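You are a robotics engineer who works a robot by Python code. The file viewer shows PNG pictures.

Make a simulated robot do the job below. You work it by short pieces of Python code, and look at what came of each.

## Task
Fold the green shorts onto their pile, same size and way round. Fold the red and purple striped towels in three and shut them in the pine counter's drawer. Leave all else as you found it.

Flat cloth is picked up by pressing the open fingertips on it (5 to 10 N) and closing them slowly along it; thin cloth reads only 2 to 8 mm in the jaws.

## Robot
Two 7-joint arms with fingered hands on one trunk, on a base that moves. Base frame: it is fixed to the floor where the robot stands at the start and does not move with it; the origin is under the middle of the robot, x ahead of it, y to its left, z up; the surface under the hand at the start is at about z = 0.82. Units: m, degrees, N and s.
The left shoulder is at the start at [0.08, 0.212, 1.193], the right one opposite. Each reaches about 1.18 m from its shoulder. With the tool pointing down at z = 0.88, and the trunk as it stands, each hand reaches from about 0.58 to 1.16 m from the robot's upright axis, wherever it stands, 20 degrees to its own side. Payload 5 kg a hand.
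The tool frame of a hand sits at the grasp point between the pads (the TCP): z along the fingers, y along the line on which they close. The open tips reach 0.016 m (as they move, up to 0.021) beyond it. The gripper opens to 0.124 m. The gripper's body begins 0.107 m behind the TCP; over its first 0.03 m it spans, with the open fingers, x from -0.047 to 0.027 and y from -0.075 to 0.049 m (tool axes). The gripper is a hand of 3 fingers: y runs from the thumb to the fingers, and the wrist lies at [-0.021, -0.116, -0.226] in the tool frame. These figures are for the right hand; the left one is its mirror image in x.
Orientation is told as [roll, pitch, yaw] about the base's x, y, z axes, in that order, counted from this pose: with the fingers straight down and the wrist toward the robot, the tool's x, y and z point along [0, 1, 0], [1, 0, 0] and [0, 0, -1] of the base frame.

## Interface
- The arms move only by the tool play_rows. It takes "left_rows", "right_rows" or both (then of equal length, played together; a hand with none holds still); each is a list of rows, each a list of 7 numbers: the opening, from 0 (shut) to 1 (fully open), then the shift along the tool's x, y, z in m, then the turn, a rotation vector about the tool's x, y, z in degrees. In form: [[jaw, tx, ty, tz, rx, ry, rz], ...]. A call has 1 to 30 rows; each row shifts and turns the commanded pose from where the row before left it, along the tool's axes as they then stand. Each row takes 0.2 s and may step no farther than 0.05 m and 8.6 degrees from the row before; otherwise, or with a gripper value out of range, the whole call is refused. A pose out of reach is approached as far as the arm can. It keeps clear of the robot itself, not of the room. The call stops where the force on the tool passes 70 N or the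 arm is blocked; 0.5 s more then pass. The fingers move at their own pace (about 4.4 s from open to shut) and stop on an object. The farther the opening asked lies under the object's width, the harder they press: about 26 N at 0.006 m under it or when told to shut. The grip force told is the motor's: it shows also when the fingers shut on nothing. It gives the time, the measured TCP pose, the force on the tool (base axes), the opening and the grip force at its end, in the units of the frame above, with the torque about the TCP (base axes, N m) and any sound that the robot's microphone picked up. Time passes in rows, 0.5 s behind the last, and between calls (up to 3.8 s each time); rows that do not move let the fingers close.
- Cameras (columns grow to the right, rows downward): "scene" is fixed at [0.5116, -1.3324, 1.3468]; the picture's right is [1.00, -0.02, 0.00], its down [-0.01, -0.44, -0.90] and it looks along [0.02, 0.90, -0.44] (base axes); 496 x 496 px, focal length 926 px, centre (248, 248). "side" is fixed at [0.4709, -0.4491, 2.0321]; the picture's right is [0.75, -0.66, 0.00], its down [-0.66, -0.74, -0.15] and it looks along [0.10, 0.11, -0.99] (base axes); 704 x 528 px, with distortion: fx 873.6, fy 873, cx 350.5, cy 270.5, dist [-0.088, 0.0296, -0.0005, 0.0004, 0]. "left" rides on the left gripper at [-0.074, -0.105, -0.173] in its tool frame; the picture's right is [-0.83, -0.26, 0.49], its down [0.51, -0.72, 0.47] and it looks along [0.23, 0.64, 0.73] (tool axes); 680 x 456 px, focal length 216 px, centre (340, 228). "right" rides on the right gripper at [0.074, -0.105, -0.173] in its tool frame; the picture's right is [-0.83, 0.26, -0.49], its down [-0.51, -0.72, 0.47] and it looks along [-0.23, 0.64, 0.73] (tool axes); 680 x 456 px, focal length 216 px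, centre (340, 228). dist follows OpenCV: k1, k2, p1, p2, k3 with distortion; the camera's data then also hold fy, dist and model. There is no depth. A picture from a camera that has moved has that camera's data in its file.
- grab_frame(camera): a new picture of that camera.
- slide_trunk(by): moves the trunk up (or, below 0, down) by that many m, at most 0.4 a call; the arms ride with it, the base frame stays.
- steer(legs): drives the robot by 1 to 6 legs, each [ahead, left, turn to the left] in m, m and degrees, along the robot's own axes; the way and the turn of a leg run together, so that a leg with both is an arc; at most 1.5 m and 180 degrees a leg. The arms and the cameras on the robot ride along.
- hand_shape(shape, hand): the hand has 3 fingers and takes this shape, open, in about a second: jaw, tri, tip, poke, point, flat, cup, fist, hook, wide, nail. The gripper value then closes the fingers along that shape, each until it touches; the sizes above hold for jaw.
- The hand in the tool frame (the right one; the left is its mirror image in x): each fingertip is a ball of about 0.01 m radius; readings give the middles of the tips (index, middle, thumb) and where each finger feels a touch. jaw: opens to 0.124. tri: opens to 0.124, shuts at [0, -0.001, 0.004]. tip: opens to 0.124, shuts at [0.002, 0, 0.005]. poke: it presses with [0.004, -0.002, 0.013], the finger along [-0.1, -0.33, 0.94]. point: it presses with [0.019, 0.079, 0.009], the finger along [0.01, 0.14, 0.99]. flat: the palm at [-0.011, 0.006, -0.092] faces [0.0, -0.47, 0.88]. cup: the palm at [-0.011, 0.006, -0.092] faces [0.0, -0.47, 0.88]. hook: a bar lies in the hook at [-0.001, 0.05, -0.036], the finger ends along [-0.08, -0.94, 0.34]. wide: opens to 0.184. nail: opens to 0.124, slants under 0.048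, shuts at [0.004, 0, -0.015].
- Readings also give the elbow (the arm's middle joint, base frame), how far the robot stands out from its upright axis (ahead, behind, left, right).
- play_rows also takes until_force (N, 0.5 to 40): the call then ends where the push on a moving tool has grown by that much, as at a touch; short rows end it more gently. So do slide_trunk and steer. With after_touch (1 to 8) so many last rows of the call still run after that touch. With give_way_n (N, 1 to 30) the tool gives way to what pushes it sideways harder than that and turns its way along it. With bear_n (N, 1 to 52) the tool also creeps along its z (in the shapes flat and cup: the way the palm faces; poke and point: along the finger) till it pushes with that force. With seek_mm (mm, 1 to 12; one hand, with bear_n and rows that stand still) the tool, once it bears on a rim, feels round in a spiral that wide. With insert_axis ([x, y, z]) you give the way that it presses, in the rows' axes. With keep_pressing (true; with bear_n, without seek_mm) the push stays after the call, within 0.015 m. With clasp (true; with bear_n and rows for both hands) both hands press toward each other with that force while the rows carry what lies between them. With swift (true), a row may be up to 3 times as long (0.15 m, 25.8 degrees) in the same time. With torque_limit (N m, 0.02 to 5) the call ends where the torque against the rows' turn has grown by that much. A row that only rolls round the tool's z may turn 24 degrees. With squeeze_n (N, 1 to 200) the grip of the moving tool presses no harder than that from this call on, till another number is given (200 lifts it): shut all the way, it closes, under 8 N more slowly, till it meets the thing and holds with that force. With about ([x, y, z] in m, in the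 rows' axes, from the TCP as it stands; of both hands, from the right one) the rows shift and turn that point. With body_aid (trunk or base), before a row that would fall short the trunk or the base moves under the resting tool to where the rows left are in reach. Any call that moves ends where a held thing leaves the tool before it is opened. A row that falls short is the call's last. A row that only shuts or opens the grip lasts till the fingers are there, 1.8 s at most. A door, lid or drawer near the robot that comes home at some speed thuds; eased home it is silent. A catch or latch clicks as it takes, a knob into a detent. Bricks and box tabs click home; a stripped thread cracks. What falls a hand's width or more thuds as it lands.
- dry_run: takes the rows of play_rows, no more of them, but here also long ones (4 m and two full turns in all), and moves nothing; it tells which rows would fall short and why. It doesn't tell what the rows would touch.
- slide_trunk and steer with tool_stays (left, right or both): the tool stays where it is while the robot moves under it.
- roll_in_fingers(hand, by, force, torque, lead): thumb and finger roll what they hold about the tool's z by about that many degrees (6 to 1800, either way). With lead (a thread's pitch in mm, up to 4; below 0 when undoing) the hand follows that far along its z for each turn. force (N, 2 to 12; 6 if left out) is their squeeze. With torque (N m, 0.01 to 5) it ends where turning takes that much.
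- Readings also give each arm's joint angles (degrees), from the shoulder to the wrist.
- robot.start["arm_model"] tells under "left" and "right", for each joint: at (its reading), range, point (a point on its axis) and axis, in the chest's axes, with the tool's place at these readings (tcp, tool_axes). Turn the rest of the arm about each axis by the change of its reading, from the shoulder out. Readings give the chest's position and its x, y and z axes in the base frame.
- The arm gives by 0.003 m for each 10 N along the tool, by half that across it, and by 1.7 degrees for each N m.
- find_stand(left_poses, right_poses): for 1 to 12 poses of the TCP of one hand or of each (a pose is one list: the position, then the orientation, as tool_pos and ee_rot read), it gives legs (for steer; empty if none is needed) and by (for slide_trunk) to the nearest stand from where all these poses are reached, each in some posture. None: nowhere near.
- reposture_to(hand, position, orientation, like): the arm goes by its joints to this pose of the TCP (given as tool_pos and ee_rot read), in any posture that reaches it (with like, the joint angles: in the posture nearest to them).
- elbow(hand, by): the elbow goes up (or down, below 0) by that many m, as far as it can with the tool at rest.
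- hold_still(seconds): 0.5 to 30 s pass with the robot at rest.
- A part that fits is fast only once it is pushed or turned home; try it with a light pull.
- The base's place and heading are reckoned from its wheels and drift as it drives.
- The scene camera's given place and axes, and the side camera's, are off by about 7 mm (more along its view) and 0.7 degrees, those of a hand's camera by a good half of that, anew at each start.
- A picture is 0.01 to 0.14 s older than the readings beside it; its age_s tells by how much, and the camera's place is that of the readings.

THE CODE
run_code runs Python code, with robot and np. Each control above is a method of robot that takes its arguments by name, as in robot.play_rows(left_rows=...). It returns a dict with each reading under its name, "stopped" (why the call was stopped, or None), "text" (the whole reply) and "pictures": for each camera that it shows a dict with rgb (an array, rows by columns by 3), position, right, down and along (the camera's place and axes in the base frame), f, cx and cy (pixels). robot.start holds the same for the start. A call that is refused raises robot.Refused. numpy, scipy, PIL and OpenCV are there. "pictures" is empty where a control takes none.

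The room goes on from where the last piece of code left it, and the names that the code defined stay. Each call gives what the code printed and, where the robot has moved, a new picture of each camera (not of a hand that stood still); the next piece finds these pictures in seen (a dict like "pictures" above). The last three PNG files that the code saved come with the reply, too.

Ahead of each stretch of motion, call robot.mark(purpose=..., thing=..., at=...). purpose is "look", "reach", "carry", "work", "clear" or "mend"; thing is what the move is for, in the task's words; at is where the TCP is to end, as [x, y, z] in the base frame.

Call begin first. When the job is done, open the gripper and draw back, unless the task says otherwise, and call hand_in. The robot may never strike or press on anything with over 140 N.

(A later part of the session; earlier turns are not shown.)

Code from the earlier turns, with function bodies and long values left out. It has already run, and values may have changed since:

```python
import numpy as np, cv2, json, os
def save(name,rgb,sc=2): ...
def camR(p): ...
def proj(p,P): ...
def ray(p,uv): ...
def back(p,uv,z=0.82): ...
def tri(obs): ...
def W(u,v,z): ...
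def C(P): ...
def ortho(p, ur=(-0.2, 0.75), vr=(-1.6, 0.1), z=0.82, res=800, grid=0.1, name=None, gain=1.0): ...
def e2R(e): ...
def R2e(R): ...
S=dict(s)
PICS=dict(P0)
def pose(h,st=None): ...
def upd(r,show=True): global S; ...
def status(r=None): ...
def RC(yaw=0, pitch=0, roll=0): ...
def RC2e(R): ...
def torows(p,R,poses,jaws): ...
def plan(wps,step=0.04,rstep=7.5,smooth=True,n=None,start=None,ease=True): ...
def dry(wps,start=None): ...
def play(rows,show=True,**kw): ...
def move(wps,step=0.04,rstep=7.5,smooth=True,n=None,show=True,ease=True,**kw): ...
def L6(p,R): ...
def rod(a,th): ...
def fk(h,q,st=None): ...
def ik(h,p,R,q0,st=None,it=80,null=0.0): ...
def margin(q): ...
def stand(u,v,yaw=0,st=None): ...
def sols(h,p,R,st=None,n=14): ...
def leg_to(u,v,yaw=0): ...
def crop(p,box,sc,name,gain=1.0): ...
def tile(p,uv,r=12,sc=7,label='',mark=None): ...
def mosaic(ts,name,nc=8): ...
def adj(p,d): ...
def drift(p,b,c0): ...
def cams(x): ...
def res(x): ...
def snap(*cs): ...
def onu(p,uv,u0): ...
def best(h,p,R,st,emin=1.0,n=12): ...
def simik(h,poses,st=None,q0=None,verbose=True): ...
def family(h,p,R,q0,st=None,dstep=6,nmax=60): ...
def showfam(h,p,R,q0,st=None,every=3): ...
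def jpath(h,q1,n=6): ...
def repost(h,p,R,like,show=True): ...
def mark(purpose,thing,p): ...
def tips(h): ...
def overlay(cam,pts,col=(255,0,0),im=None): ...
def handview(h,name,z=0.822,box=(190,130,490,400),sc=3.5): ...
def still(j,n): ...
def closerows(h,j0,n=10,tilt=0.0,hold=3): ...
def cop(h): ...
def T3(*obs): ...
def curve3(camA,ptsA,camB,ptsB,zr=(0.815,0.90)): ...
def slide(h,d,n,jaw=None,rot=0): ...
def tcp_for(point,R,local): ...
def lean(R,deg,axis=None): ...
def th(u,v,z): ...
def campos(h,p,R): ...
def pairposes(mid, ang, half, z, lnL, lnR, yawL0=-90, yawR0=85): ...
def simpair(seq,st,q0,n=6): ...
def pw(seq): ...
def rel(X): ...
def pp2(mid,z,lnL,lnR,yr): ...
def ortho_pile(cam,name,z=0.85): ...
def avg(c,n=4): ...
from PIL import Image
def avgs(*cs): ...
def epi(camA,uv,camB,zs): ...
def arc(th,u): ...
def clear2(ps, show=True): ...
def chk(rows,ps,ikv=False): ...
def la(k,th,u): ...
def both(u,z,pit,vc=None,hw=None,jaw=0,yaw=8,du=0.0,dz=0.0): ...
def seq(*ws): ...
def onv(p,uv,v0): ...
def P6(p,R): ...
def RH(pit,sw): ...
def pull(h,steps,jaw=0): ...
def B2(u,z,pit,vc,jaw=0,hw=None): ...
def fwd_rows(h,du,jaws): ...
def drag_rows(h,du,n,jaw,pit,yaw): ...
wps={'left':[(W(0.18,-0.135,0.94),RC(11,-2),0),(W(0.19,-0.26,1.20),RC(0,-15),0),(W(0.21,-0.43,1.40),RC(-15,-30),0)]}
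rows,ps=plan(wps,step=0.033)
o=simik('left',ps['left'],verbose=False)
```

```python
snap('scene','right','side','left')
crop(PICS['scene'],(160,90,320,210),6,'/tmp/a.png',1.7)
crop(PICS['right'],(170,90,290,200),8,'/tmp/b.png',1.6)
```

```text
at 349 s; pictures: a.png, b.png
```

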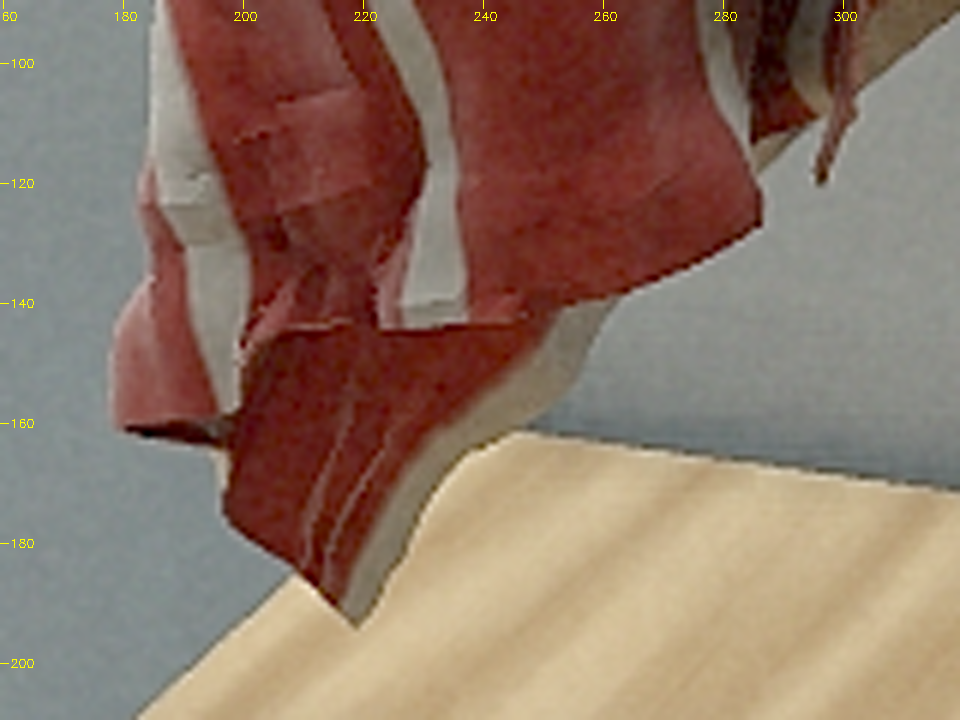

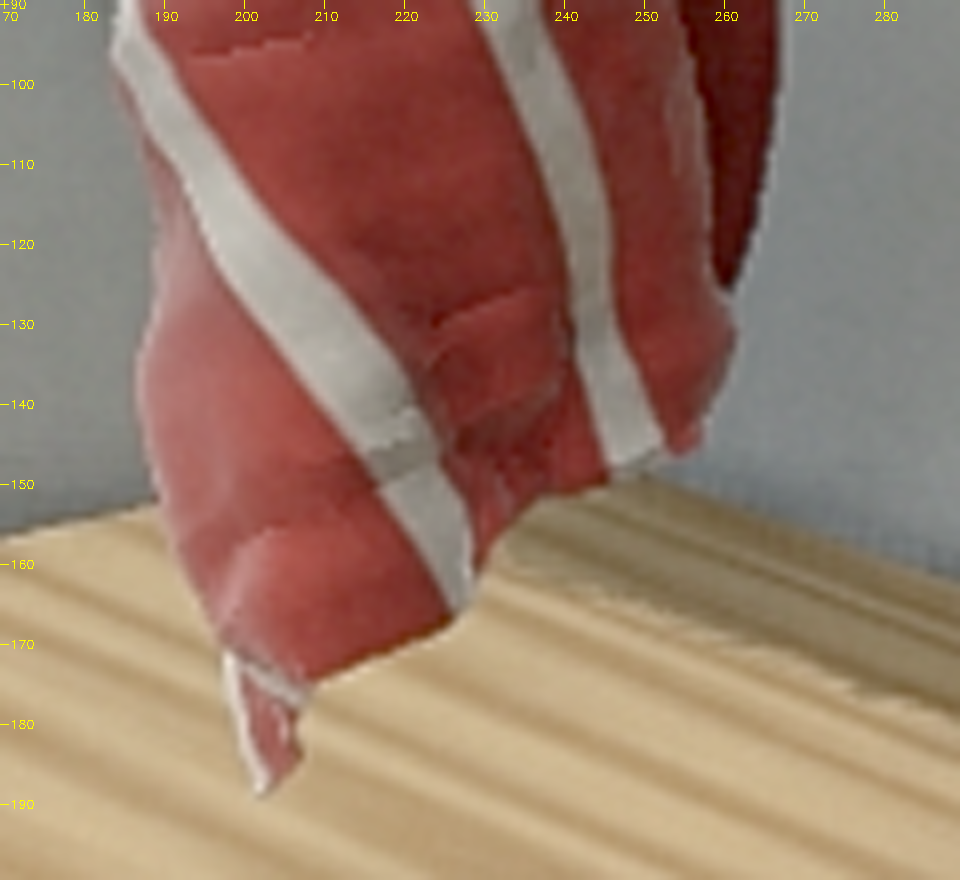

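```python
print('corner',T3(('right',(202,189)),('scene',(219,194))))
print('long edge kink',T3(('right',(207,183)),('scene',(197,177))))
print('stripe2 end',T3(('right',(207,176)),('scene',(196,164))))
print('fold',T3(('right',(215,172)),('scene',(179,160))))
print('stripe3 end',T3(('right',(227,166)),('scene',(196,158))))
print('stripe4 end',T3(('right',(249,147)),('scene',(231,143))))
print('short edge'); curve3(PICS['right'],[(201,185),(199,178),(198,171)],PICS['scene'],[(219,194),(226,182),(232,170),(244,162),(254,157),(262,140)],zr=(0.9,1.1))
for uv in [(219,194),(236,166),(254,157),(262,140),(300,107),(338,68)]: print(uv,[onv(PICS['scene'],uv,v).round(3) for v in (-0.46,-0.42)])
print(C(PICS['right']['position']).round(3))
```

```text
corner (array([ 0.1353, -0.4182,  0.9435]), array([0.0036, 0.0036]))
long edge kink (array([ 0.1218, -0.4504,  0.9736]), array([0.0046, 0.0046]))
stripe2 end (array([ 0.1217, -0.4527,  0.9888]), array([0.0056, 0.0056]))
fold (array([ 0.1149, -0.4809,  1.005 ]), array([0.0031, 0.0031]))
stripe3 end (array([ 0.1365, -0.4844,  1.011 ]), array([0.0033, 0.0033]))
stripe4 end (array([ 0.1803, -0.4929,  1.0368]), array([0.0023, 0.0023]))
short edge
(201, 185) [ 0.136 -0.417  0.947] 0.3
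(199, 178) [ 0.14  -0.41   0.958] 0.4
(198, 171) [ 0.145 -0.404  0.968] 0.4
(219, 194) [array([ 0.153, -0.46 ,  0.966]), array([ 0.137, -0.42 ,  0.948])]
(236, 166) [array([ 0.174, -0.46 ,  1.001]), array([ 0.159, -0.42 ,  0.985])]
(254, 157) [array([ 0.194, -0.46 ,  1.014]), array([ 0.18 , -0.42 ,  0.999])]
(262, 140) [array([ 0.203, -0.46 ,  1.035]), array([ 0.189, -0.42 ,  1.02 ])]
(300, 107) [array([ 0.244, -0.46 ,  1.075]), array([ 0.232, -0.42 ,  1.062])]
(338, 68) [array([ 0.282, -0.46 ,  1.119]), array([ 0.272, -0.42 ,  1.108])]
[-0.132 -0.769  1.171]
at 349 s; pictures: none, as the robot has not moved
```

```python
dzL=0.16
Pp=np.array([0.136,-0.423,0.977+dzL])
for yaw,roll in [(-25,118),(-25,110),(-10,115)]:
    R=RC(yaw,0,roll); tgt=W(*Pp); pre=tgt-0.075*R[:,2]
    wps={'left':[(W(0.213,-0.43,1.40+dzL/2),RC(-15,-30),0),(W(0.213,-0.43,1.40+dzL),RC(-15,-30),0),(W(0.213,-0.43,1.40+dzL),RC(-15,-30),0)],
         'right':[(W(0.06,-0.62,1.06),RC(yaw/2+5,-6,70),0.4),(pre,R,0.4),(tgt,R,0.4)]}
    rows,ps=plan(wps,step=0.035); print(yaw,roll); chk(rows,ps)
    o=simik('right',ps['right'],verbose=False); print('   elbow',o[-1][2].round(2),o[-4][2].round(2))
```

```text
-25 118
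17 rows: ['every row is in reach']
min hand clearance 0.386
left q end [118.  29. -32.  69.  53. -80.   6.] elbow v -0.27 -0.23 zmin 1.22 err 0.0003
right q end [ 49. -22. -20.  80. -13.   1. 111.] elbow v -1.26 -0.73 zmin 0.84 err 0.0
   elbow [-0.43 -0.73  0.89] [-0.46 -0.8   0.85]
-25 110
16 rows: ['every row is in reach']
min hand clearance 0.386
left q end [118.  29. -32.  69.  53. -80.   6.] elbow v -0.27 -0.23 zmin 1.22 err 0.0002
right q end [ 50. -17. -24.  85. -17. -10. 115.] elbow v -1.26 -0.76 zmin 0.85 err 0.0
   elbow [-0.42 -0.76  0.88] [-0.44 -0.85  0.85]
-10 115
16 rows: ['every row is in reach']
min hand clearance 0.386
left q end [118.  29. -32.  69.  53. -80.   6.] elbow v -0.27 -0.23 zmin 1.22 err 0.0003
right q end [ 60.  -4. -37.  79.  27.  -0.  97.] elbow v -1.26 -0.86 zmin 0.89 err 0.0
   elbow [-0.35 -0.86  0.91] [-0.36 -0.95  0.89]
at 349 s; pictures: scene, side
```

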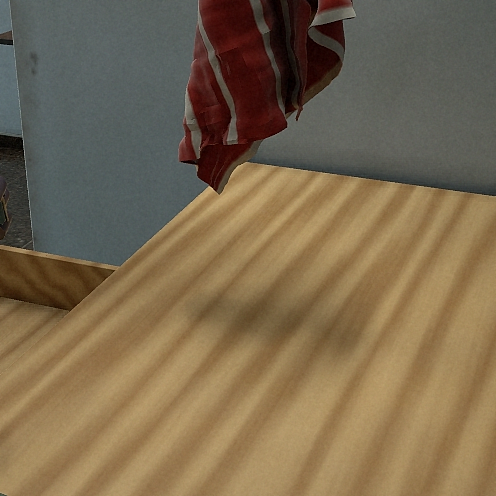

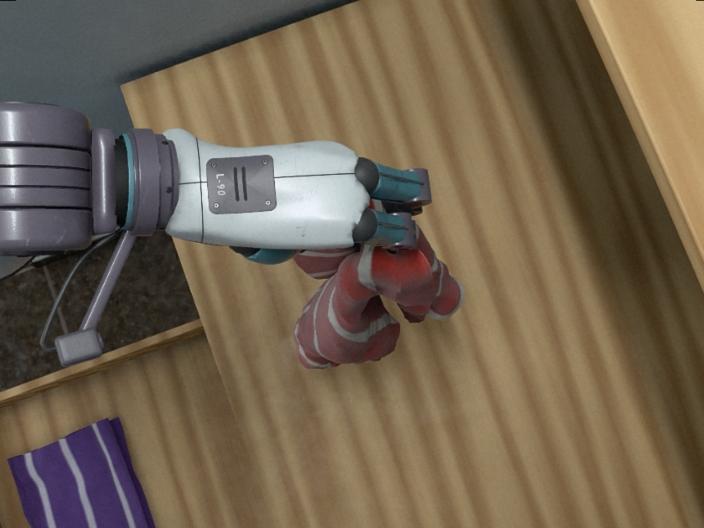

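```python
Pp=np.array([0.137,-0.553,0.977+dzL])
for yaw,roll in [(-10,115),(-5,112)]:
    R=RC(yaw,0,roll); tgt=W(*Pp); pre=tgt-0.085*R[:,2]
    Lt=(W(0.213,-0.54,1.40+dzL),RC(0,-30),0)
    wps={'left':[(W(0.213,-0.485,1.40+dzL/2),RC(-7,-30),0),Lt,Lt],
         'right':[(W(0.07,-0.70,1.07),RC(yaw/2+5,-6,70),0.4),(pre,R,0.4),(tgt,R,0.4)]}
    rows,ps=plan(wps,step=0.035); print(yaw,roll); chk(rows,ps)
    o=simik('right',ps['right'],verbose=False); print('   elbow',o[-1][2].round(2),o[-4][2].round(2))
```

```text
-10 115
16 rows: ['every row is in reach']
min hand clearance 0.386
left q end [120.  21. -39.  74.  35. -87.  27.] elbow v -0.33 -0.23 zmin 1.22 err 0.0003
right q end [ 59.  12. -38.  88.  53.   0.  84.] elbow v -1.27 -0.99 zmin 0.91 err 0.0
   elbow [-0.35 -0.99  0.91] [-0.36 -1.08  0.92]
-5 112
16 rows: ['every row is in reach']
min hand clearance 0.386
left q end [120.  21. -39.  74.  35. -87.  27.] elbow v -0.33 -0.23 zmin 1.22 err 0.0003
right q end [ 83.  27. -75.  87.  94.  22.  70.] elbow v -1.27 -1.1 zmin 1.06 err 0.0003
   elbow [-0.26 -1.1   1.06] [-0.28 -1.16  1.07]
at 349 s; pictures: scene, side
```

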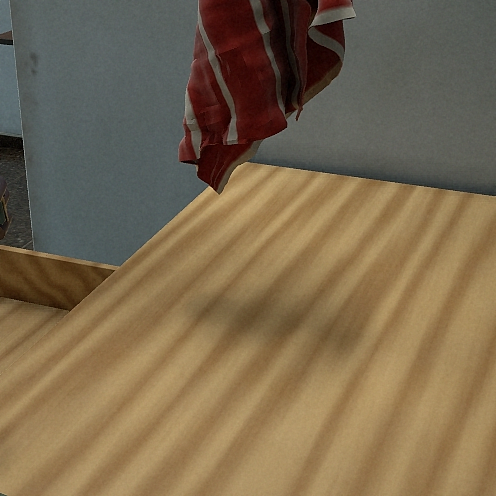

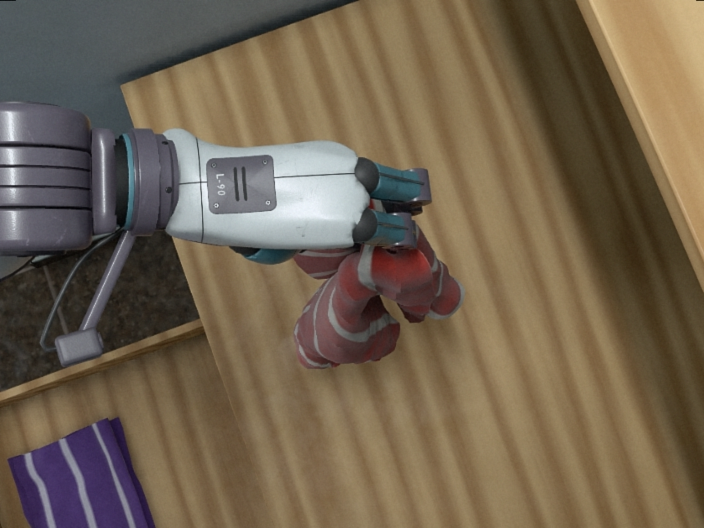

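```python
R=RC(-8,0,114); tgt=W(*Pp); pre=tgt-0.09*R[:,2]
wps={'left':[(W(0.213,-0.485,1.40+dzL*0.6),RC(-7,-30),0),Lt],'right':[(W(0.07,-0.70,1.06),RC(2,-6,70),0.4),(pre,R,0.38)]}
rows,ps=plan(wps,step=0.035,rstep=7); chk(rows,ps)
mark('reach','red striped towel',pre)
r=play(rows)
```

```text
15 rows: ['every row is in reach']
min hand clearance 0.427
left q end [120.  22. -39.  74.  35. -87.  28.] elbow v -0.33 -0.23 zmin 1.22 err 0.0003
right q end [ 68.  30. -58.  91.  73.  16.  82.] elbow v -1.27 -1.13 zmin 0.98 err 0.0001
t 352.0 stopped: None base [-0.3968, -0.2886, -20.4]
  L C [ 0.2143 -0.5389  1.5601] rpyC [ -0.3 -29.8   0.2] F [0.2, -0.1, -0.3] open 0.0046 gf 26.1 q [120.0, 21.4, -39.2, 73.9, 34.6, -86.6, 27.6] elb [-0.21 -0.33  1.35]
  R C [ 0.126  -0.6351  1.099 ] rpyC [113.7   0.2  -7.7] F [-0.1, -0.4, 0.2] open 0.047 gf 0.1 q [69.0, 30.7, -59.5, 90.3, 73.6, 16.7, 82.8] elb [-0.33 -1.13  0.99]
at 352 s; pictures: scene, right, left, side
```

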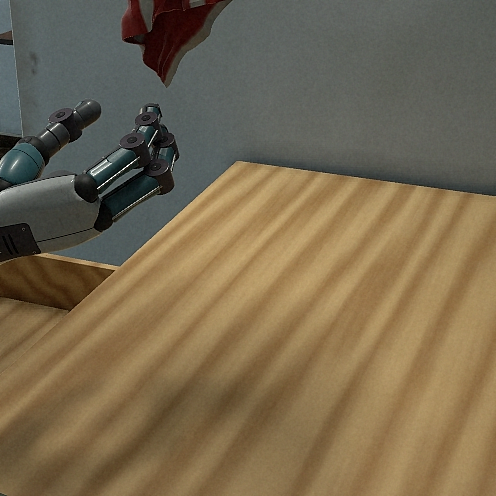

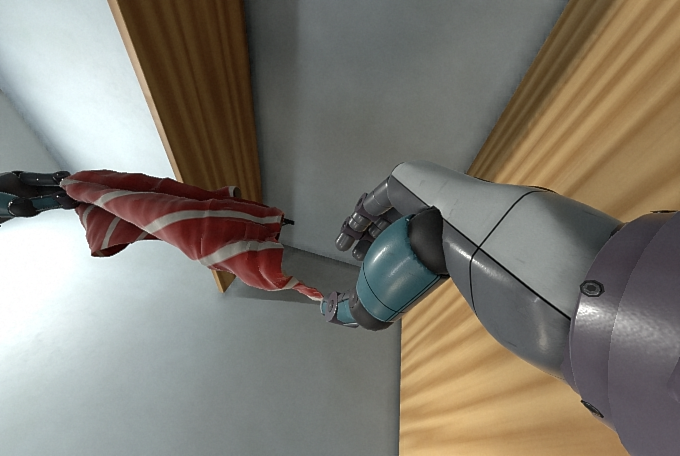

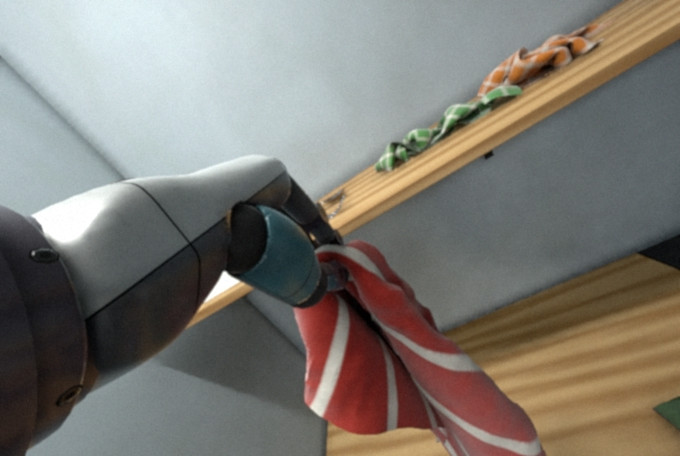

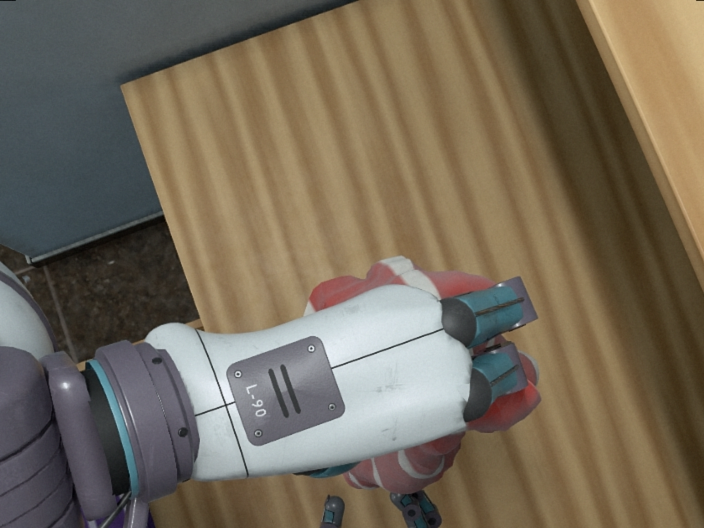

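```python
snap('scene','right','side','left')
crop(PICS['scene'],(40,0,300,160),4,'/tmp/a.png',1.7)
crop(PICS['right'],(60,60,420,400),3,'/tmp/b.png',1.6)
```

```text
at 354 s; pictures: a.png, b.png
```

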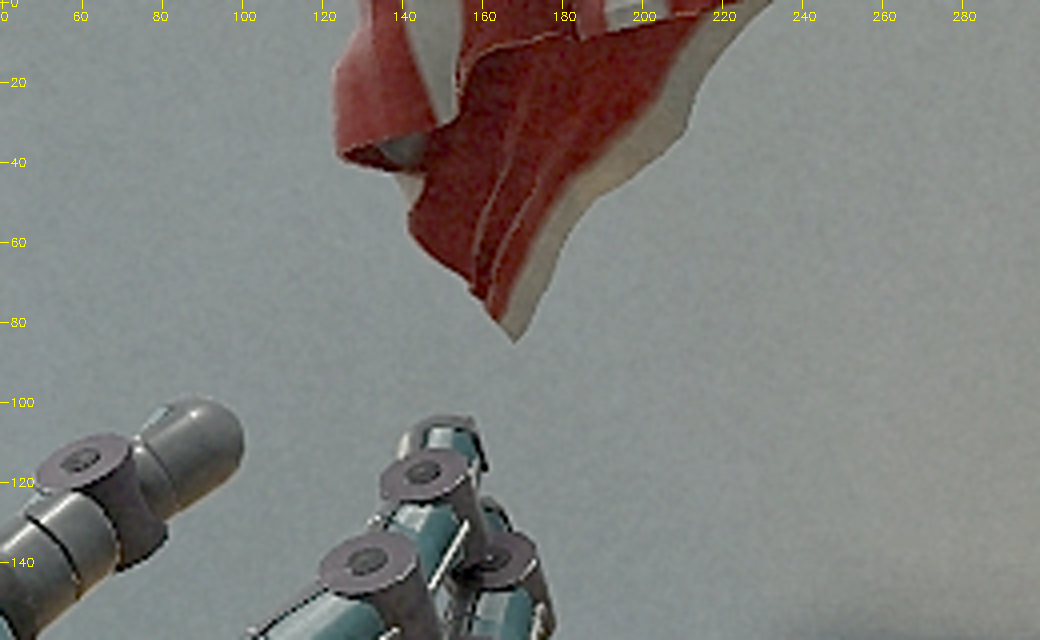

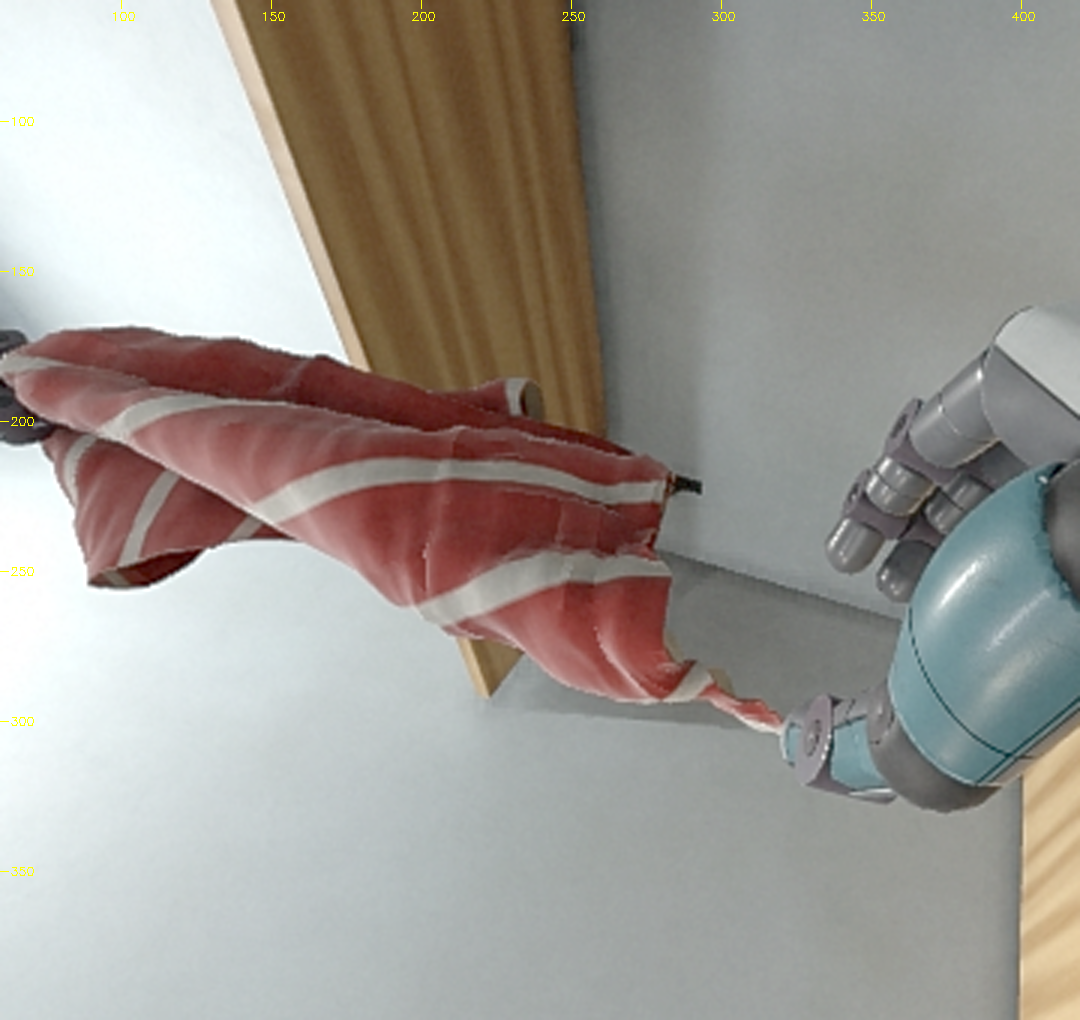

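```python
crop(PICS['right'],(260,260,350,330),10,'/tmp/b.png',1.6)
p,R=pose('right')
for nm,a,b in [('corner',(322,304),(168,85)),('kink',(311,293),(142,55)),('stripe2',(296,286),(141,44)),('border',(305,300),(186,50))]:
    X,e=T3(('right',a),('scene',b)); print(nm,X,e,'tool',(R.T@(W(*X)-p)).round(4))
t=tips('right'); print(proj(PICS['scene'],t).round(0),proj(PICS['right'],t).round(0), C(PICS['right']['position']).round(3))
print('index seen',T3(('right',(343,242)),('scene',(150,114))),C(t[0]).round(4)); print('thumb seen',T3(('right',(331,304)),('scene',(89,110))),C(t[2]).round(4))
```

```text
corner [ 0.1339 -0.5395  1.1075] [0.0008 0.0008] tool [-0.0307 -0.005   0.0912]
kink [ 0.1246 -0.5671  1.1323] [0.0113 0.0113] tool [ 0.0034 -0.0106  0.0749]
stripe2 [ 0.126  -0.5723  1.148 ] [0.0073 0.0073] tool [ 0.0198 -0.0086  0.0767]
border [ 0.144  -0.5152  1.1355] [0.0025 0.0025] tool [-0.0153  0.0017  0.1257]
[[148. 117.]
 [155. 138.]
 [ 87. 113.]] [[336. 239.]
 [354. 249.]
 [324. 300.]] [-0.005 -0.806  1.09 ]
index seen (array([ 0.1601, -0.6337,  1.1049]), array([0.0046, 0.0046])) [ 0.1592 -0.638   1.1083]
thumb seen (array([ 0.0924, -0.6211,  1.098 ]), array([0.0044, 0.0044])) [ 0.0925 -0.6268  1.1009]
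at 354 s; pictures: b.png
```

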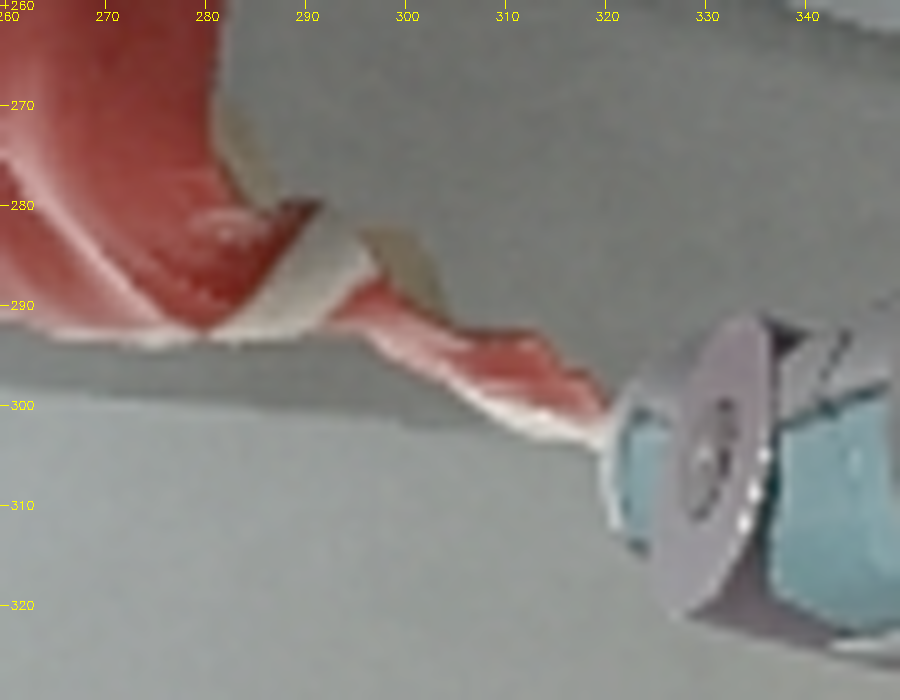

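```python
p,R=pose('right'); tgt=p+R@np.array([0.004,-0.005,0.0945])
mark('reach','red striped towel',tgt)
r=move({'right':[(p+R@np.array([0.001,-0.005,0.05]),R,0.34),(tgt,R,0.24)]},step=0.018)
snap('scene','right')
crop(PICS['scene'],(60,0,260,140),5,'/tmp/a.png',1.7)
crop(PICS['right'],(250,190,410,340),6,'/tmp/b.png',1.6)
```

```text
t 355.8 stopped: None base [-0.3968, -0.2887, -20.4]
  L C [ 0.2143 -0.5401  1.5601] rpyC [ -0.3 -29.8   0.2] F [0.2, -0.1, -0.4] open 0.0046 gf 25.9 q [120.0, 21.4, -39.1, 73.9, 34.6, -86.6, 27.5] elb [-0.21 -0.33  1.35]
  R C [ 0.1329 -0.5505  1.1403] rpyC [113.6   0.1  -8. ] F [-0.6, -0.1, 0.4] open 0.0307 gf 0.0 q [61.0, 13.7, -40.8, 88.9, 85.1, 0.0, 54.3] elb [-0.34 -1.    0.92]
at 356 s; pictures: scene, right, side, a.png, b.png
```

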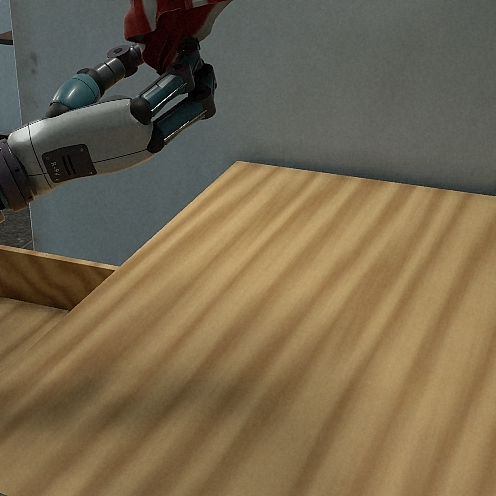

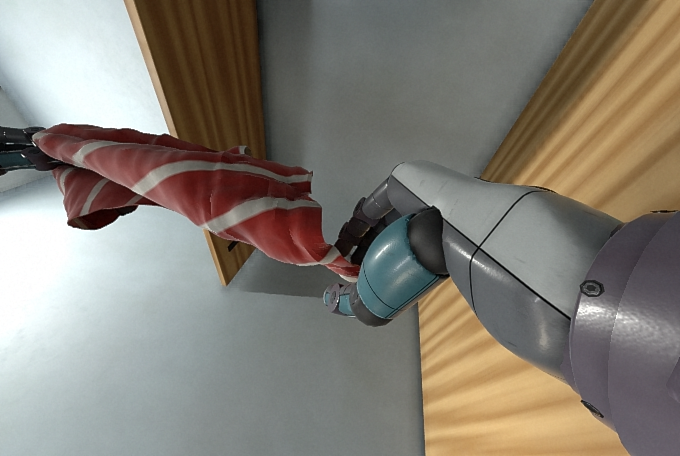

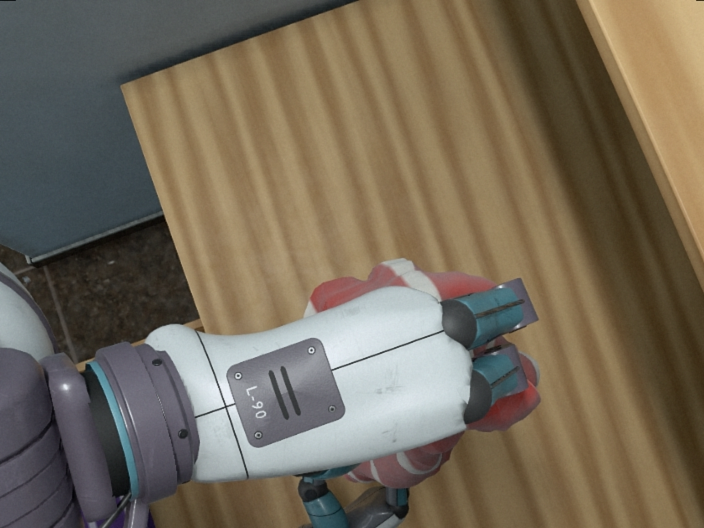

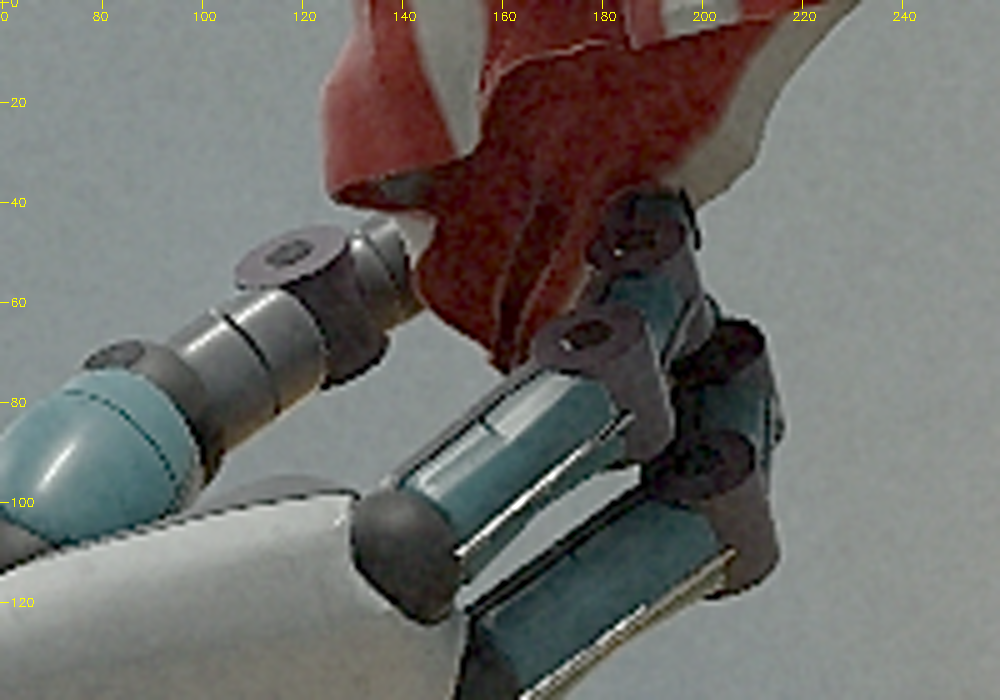

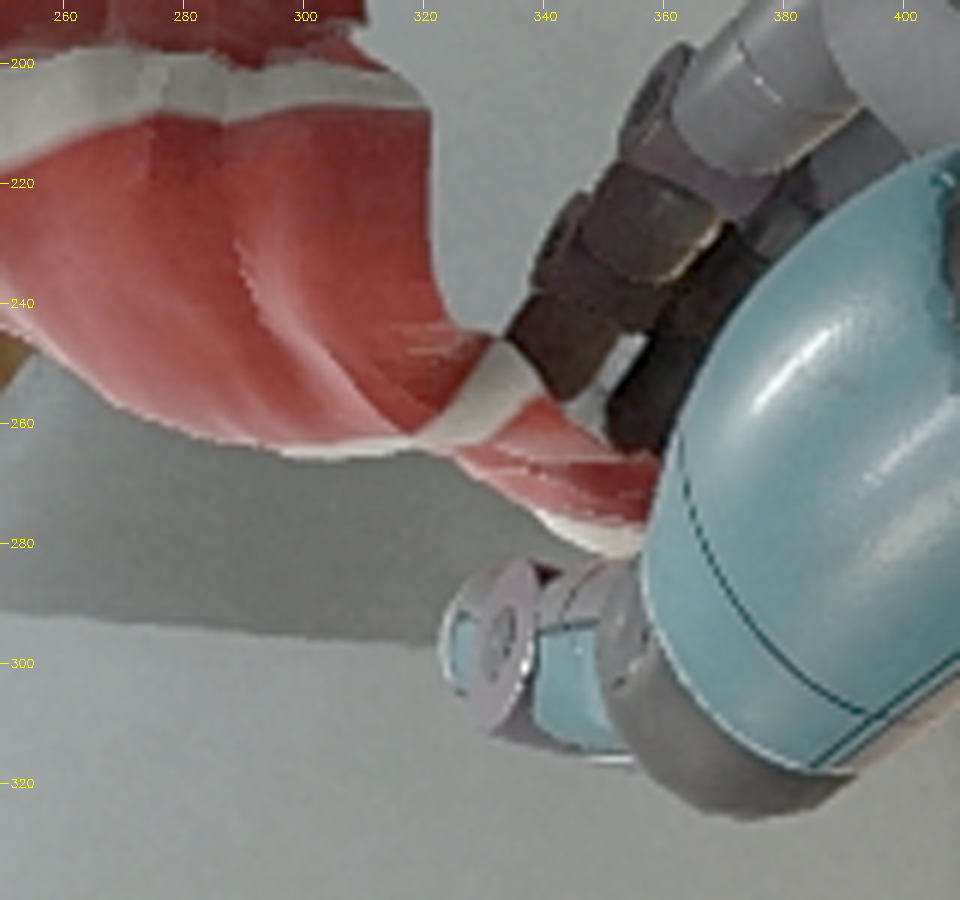

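```python
mark('work','red striped towel',pose('right')[0])
r=play({'right':[[j,0,0,0,0,0,0] for j in (0.17,0.1,0.0,0,0,0)]})
print(S['right_fingertips'])
wps={'right':[(W(0.17,-0.68,1.24),RC(-2,-8,75),0),(W(0.22,-0.69,1.41),RC(4,-22,30),0),(W(0.24,-0.65,1.49),RC(8,-32,-5),0)],
     'left':[(W(0.2,-0.41,1.48),RC(0,-27,-10),0),(W(0.19,-0.34,1.31),RC(5,-18,-35),0),(W(0.185,-0.44,1.145),RC(15,-4,-65),0)]}
rows,ps=plan(wps,step=0.032); chk(rows,ps,True)
print([round(float(np.linalg.norm(a[0]-b[0])),3) for a,b in zip(ps['left'],ps['right'])])
```

```text
t 359.7 stopped: None base [-0.3968, -0.2886, -20.4]
  L C [ 0.2143 -0.5394  1.5599] rpyC [ -0.3 -29.8   0.2] F [0.3, 0.0, -0.5] open 0.0046 gf 26.3 q [120.0, 21.4, -39.1, 73.9, 34.6, -86.6, 27.5] elb [-0.21 -0.33  1.35]
  R C [ 0.1326 -0.5499  1.1405] rpyC [113.7   0.   -8.1] F [-0.5, -0.2, 0.1] open 0.0 gf 26.3 q [61.1, 13.7, -40.9, 88.9, 85.1, 0.2, 54.3] elb [-0.34 -1.    0.92]
[[0.0113, 0.0052, 0.0055], [-0.0137, 0.0024, 0.0041], [0.001, -0.0081, 0.0048]]
19 rows: ['every row is in reach']
min hand clearance 0.293
    r [ 58.  10. -31.  90.  76. -11.  55.] 0.0 [-0.36 -0.98  0.9 ]
    r [ 67.  21. -29.  93.  69. -32.  61.] 0.0001 [-0.31 -1.07  0.97]
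    r [ 81.  27. -33.  92.  65. -48.  60.] 0.0 [-0.26 -1.11  1.07]
    r [ 98.  26. -40.  86.  59. -60.  54.] 0.0 [-0.21 -1.1   1.18]
    r [111.  22. -47.  79.  53. -69.  47.] 0.0 [-0.19 -1.07  1.28]
    r [119.  18. -54.  75.  44. -74.  44.] 0.0 [-0.18 -1.03  1.34]
    r [124.  13. -61.  71.  36. -77.  42.] 0.0 [-0.18 -0.99  1.38]
    r [124.  13. -61.  71.  36. -77.  42.] 0.0 [-0.18 -0.99  1.38]
right q end [124.  13. -61.  71.  36. -77.  42.] elbow v -1.11 -0.98 zmin 0.9 err 0.0001
    l [119.  23. -38.  75.  36. -86.  27.] 0.0 [-0.21 -0.32  1.35]
    l [113.  30. -32.  78.  43. -84.  24.] 0.0 [-0.23 -0.27  1.3 ]
    l [105.  35. -27.  81.  50. -82.  23.] 0.0 [-0.25 -0.23  1.25]
    l [ 95.  39. -19.  82.  58. -78.  24.] 0.0 [-0.29 -0.2   1.18]
    l [ 84.  39. -13.  82.  65. -73.  26.] 0.0 [-0.31 -0.19  1.12]
    l [ 72.  36.  -8.  86.  68. -66.  35.] 0.0 [-0.34 -0.21  1.04]
    l [ 64.  30.  -6.  89.  67. -60.  44.] 0.0 [-0.36 -0.25  0.98]
    l [ 64.  30.  -6.  89.  67. -60.  44.] 0.0 [-0.36 -0.25  0.98]
left q end [ 64.  30.  -6.  89.  67. -60.  44.] elbow v -0.32 -0.19 zmin 0.98 err 0.0
[0.416, 0.398, 0.386, 0.378, 0.371, 0.362, 0.35, 0.341, 0.337, 0.341, 0.35, 0.362, 0.372, 0.38, 0.387, 0.393, 0.398, 0.404, 0.408]
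at 360 s; pictures: scene, right, side
```

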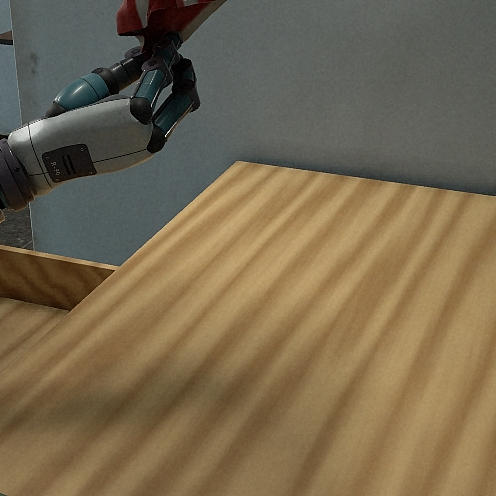

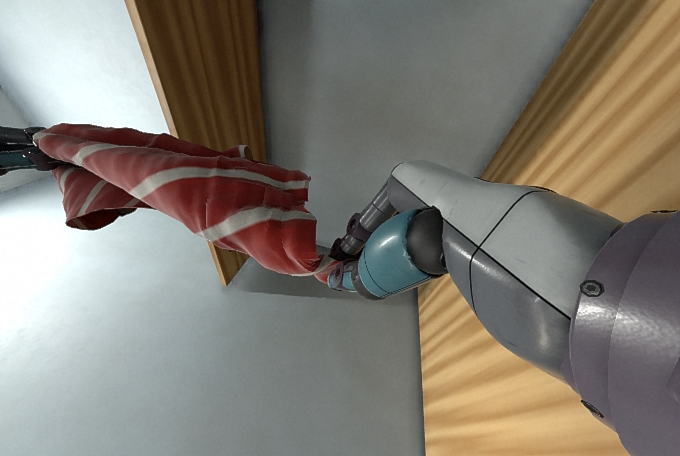

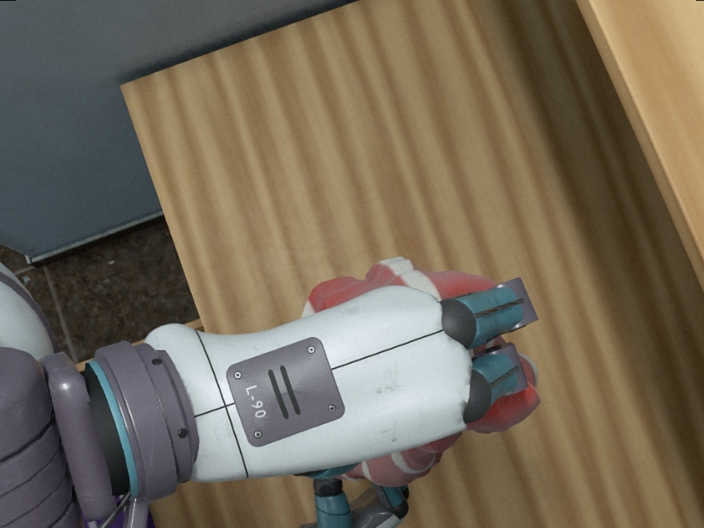

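```python
mark('work','red striped towel',ps['right'][9][0])
r=play({h:rows[h][:10] for h in rows})
rest={h:rows[h][10:] for h in rows}; print(S['right_fingertips'])
```

```text
t 363.1 stopped: None base [-0.3968, -0.2886, -20.3]
  L C [ 0.1912 -0.3513  1.3754] rpyC [-26.1 -21.5   3.9] F [0.3, -0.3, -0.4] open 0.0045 gf 26.0 q [94.5, 39.1, -19.8, 82.0, 58.4, -77.3, 24.5] elb [-0.29 -0.2   1.18]
  R C [ 0.2022 -0.691   1.3548] rpyC [ 46.8 -17.5   0.5] F [-0.4, -0.7, 0.2] open 0.0 gf 25.8 q [98.6, 27.0, -42.1, 86.1, 60.5, -58.7, 55.1] elb [-0.22 -1.11  1.19]
[[0.0113, 0.006, 0.0061], [-0.0137, 0.0024, 0.0041], [0.0011, -0.006, 0.0042]]
at 363 s; pictures: scene, right, left, side
```

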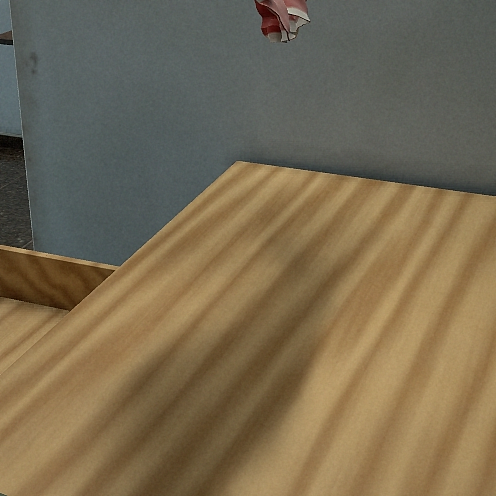

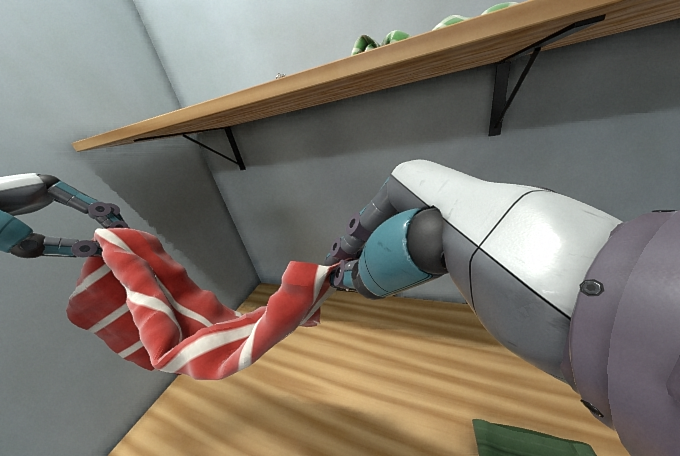

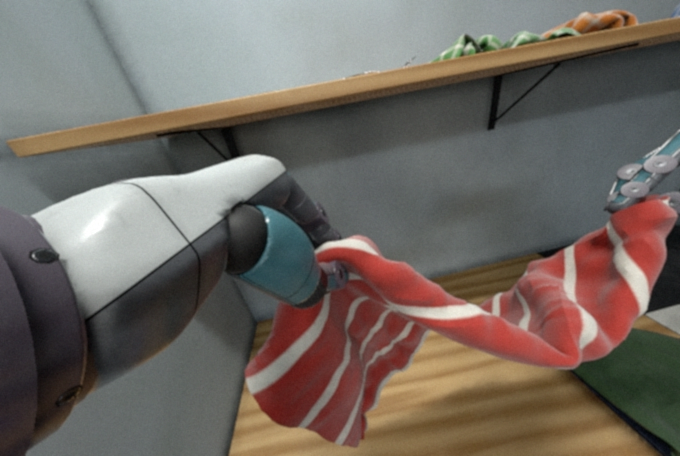

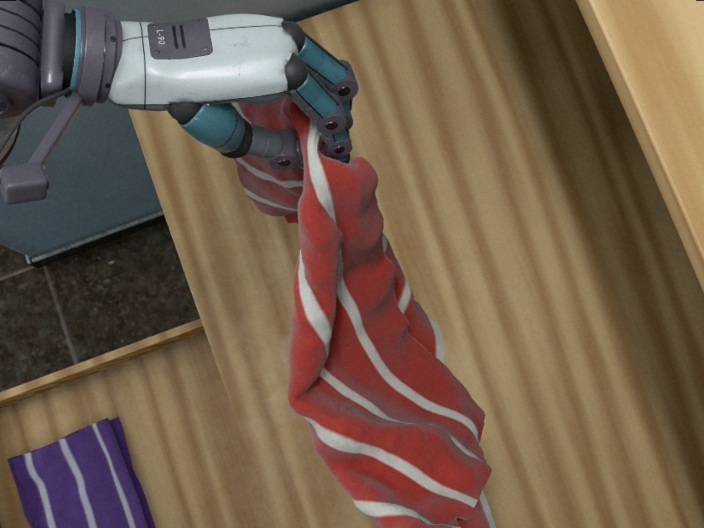

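```python
mark('work','red striped towel',ps['right'][-1][0])
r=play({'left':rest['left']+still(0.36,3),'right':rest['right']+still(0,3)})
mark('clear','red striped towel',W(0.16,-0.40,1.15))
r=move({'left':[(W(0.16,-0.40,1.15),RC(18,0,-72),0.34)]},step=0.015)
```

```text
t 367.2 stopped: None base [-0.3968, -0.2886, -20.3]
  L C [ 0.185  -0.4391  1.1452] rpyC [-64.9  -4.1  15.1] F [0.5, 0.1, -0.1] open 0.0429 gf 0.1 q [63.4, 30.2, -6.0, 89.0, 66.5, -59.6, 43.6] elb [-0.36 -0.25  0.98]
  R C [ 0.2415 -0.6491  1.4895] rpyC [ -4.6 -32.    7.8] F [-0.1, -0.1, -0.3] open 0.0 gf 25.8 q [124.9, 13.5, -62.0, 71.0, 36.9, -76.4, 43.0] elb [-0.18 -0.99  1.38]
t 368.8 stopped: None base [-0.3968, -0.2886, -20.4]
  L C [ 0.1599 -0.4004  1.1498] rpyC [-71.9   0.   18.1] F [0.2, 0.1, 0.1] open 0.0426 gf 0.0 q [58.8, 32.0, -1.0, 91.8, 70.3, -58.8, 48.7] elb [-0.39 -0.24  0.96]
  R C [ 0.2414 -0.6491  1.4897] rpyC [ -4.6 -32.    7.8] F [-0.2, -0.5, -0.5] open 0.0 gf 26.4 q [124.9, 13.5, -62.0, 71.0, 36.9, -76.4, 43.0] elb [-0.19 -0.99  1.38]
at 369 s; pictures: scene, right, left, side
```

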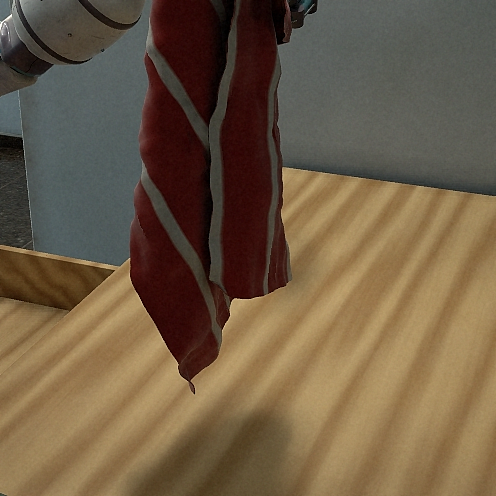

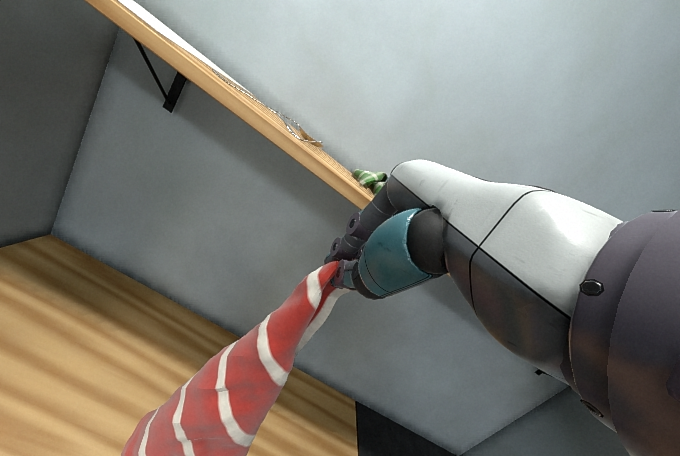

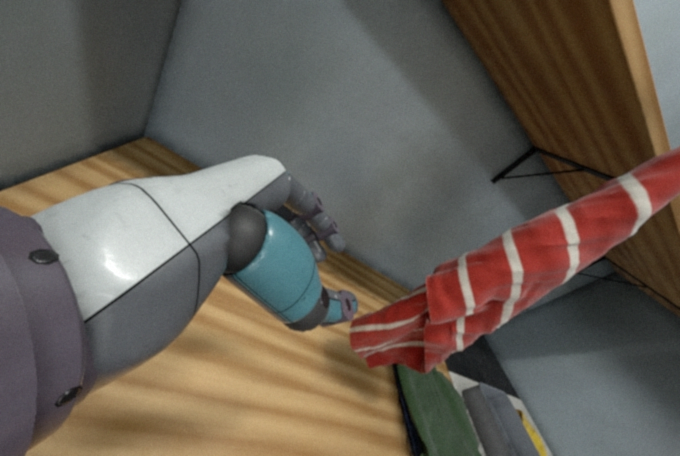

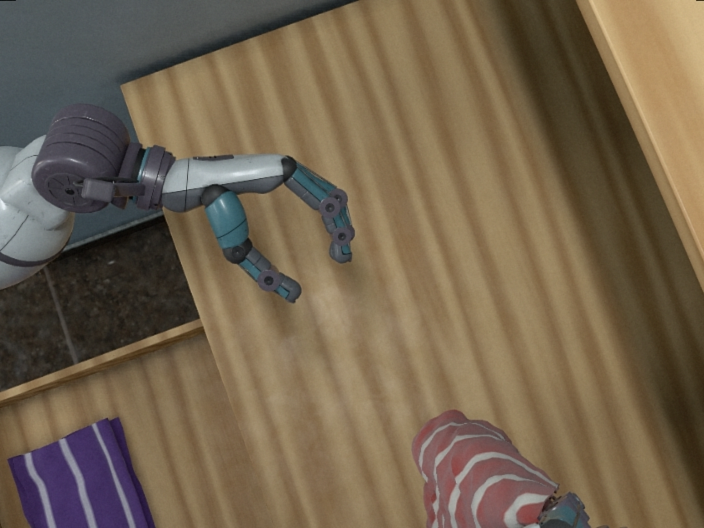

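```python
snap('scene','side','left','right')
crop(PICS['scene'],(130,0,400,440),2.3,'/tmp/a.png',gain=1.8)
crop(PICS['left'],(270,120,680,440),2.6,'/tmp/b.png',gain=1.4)
crop(PICS['right'],(100,200,400,456),3.4,'/tmp/c.png',gain=1.4)
```

```text
at 370 s; pictures: a.png, b.png, c.png
```

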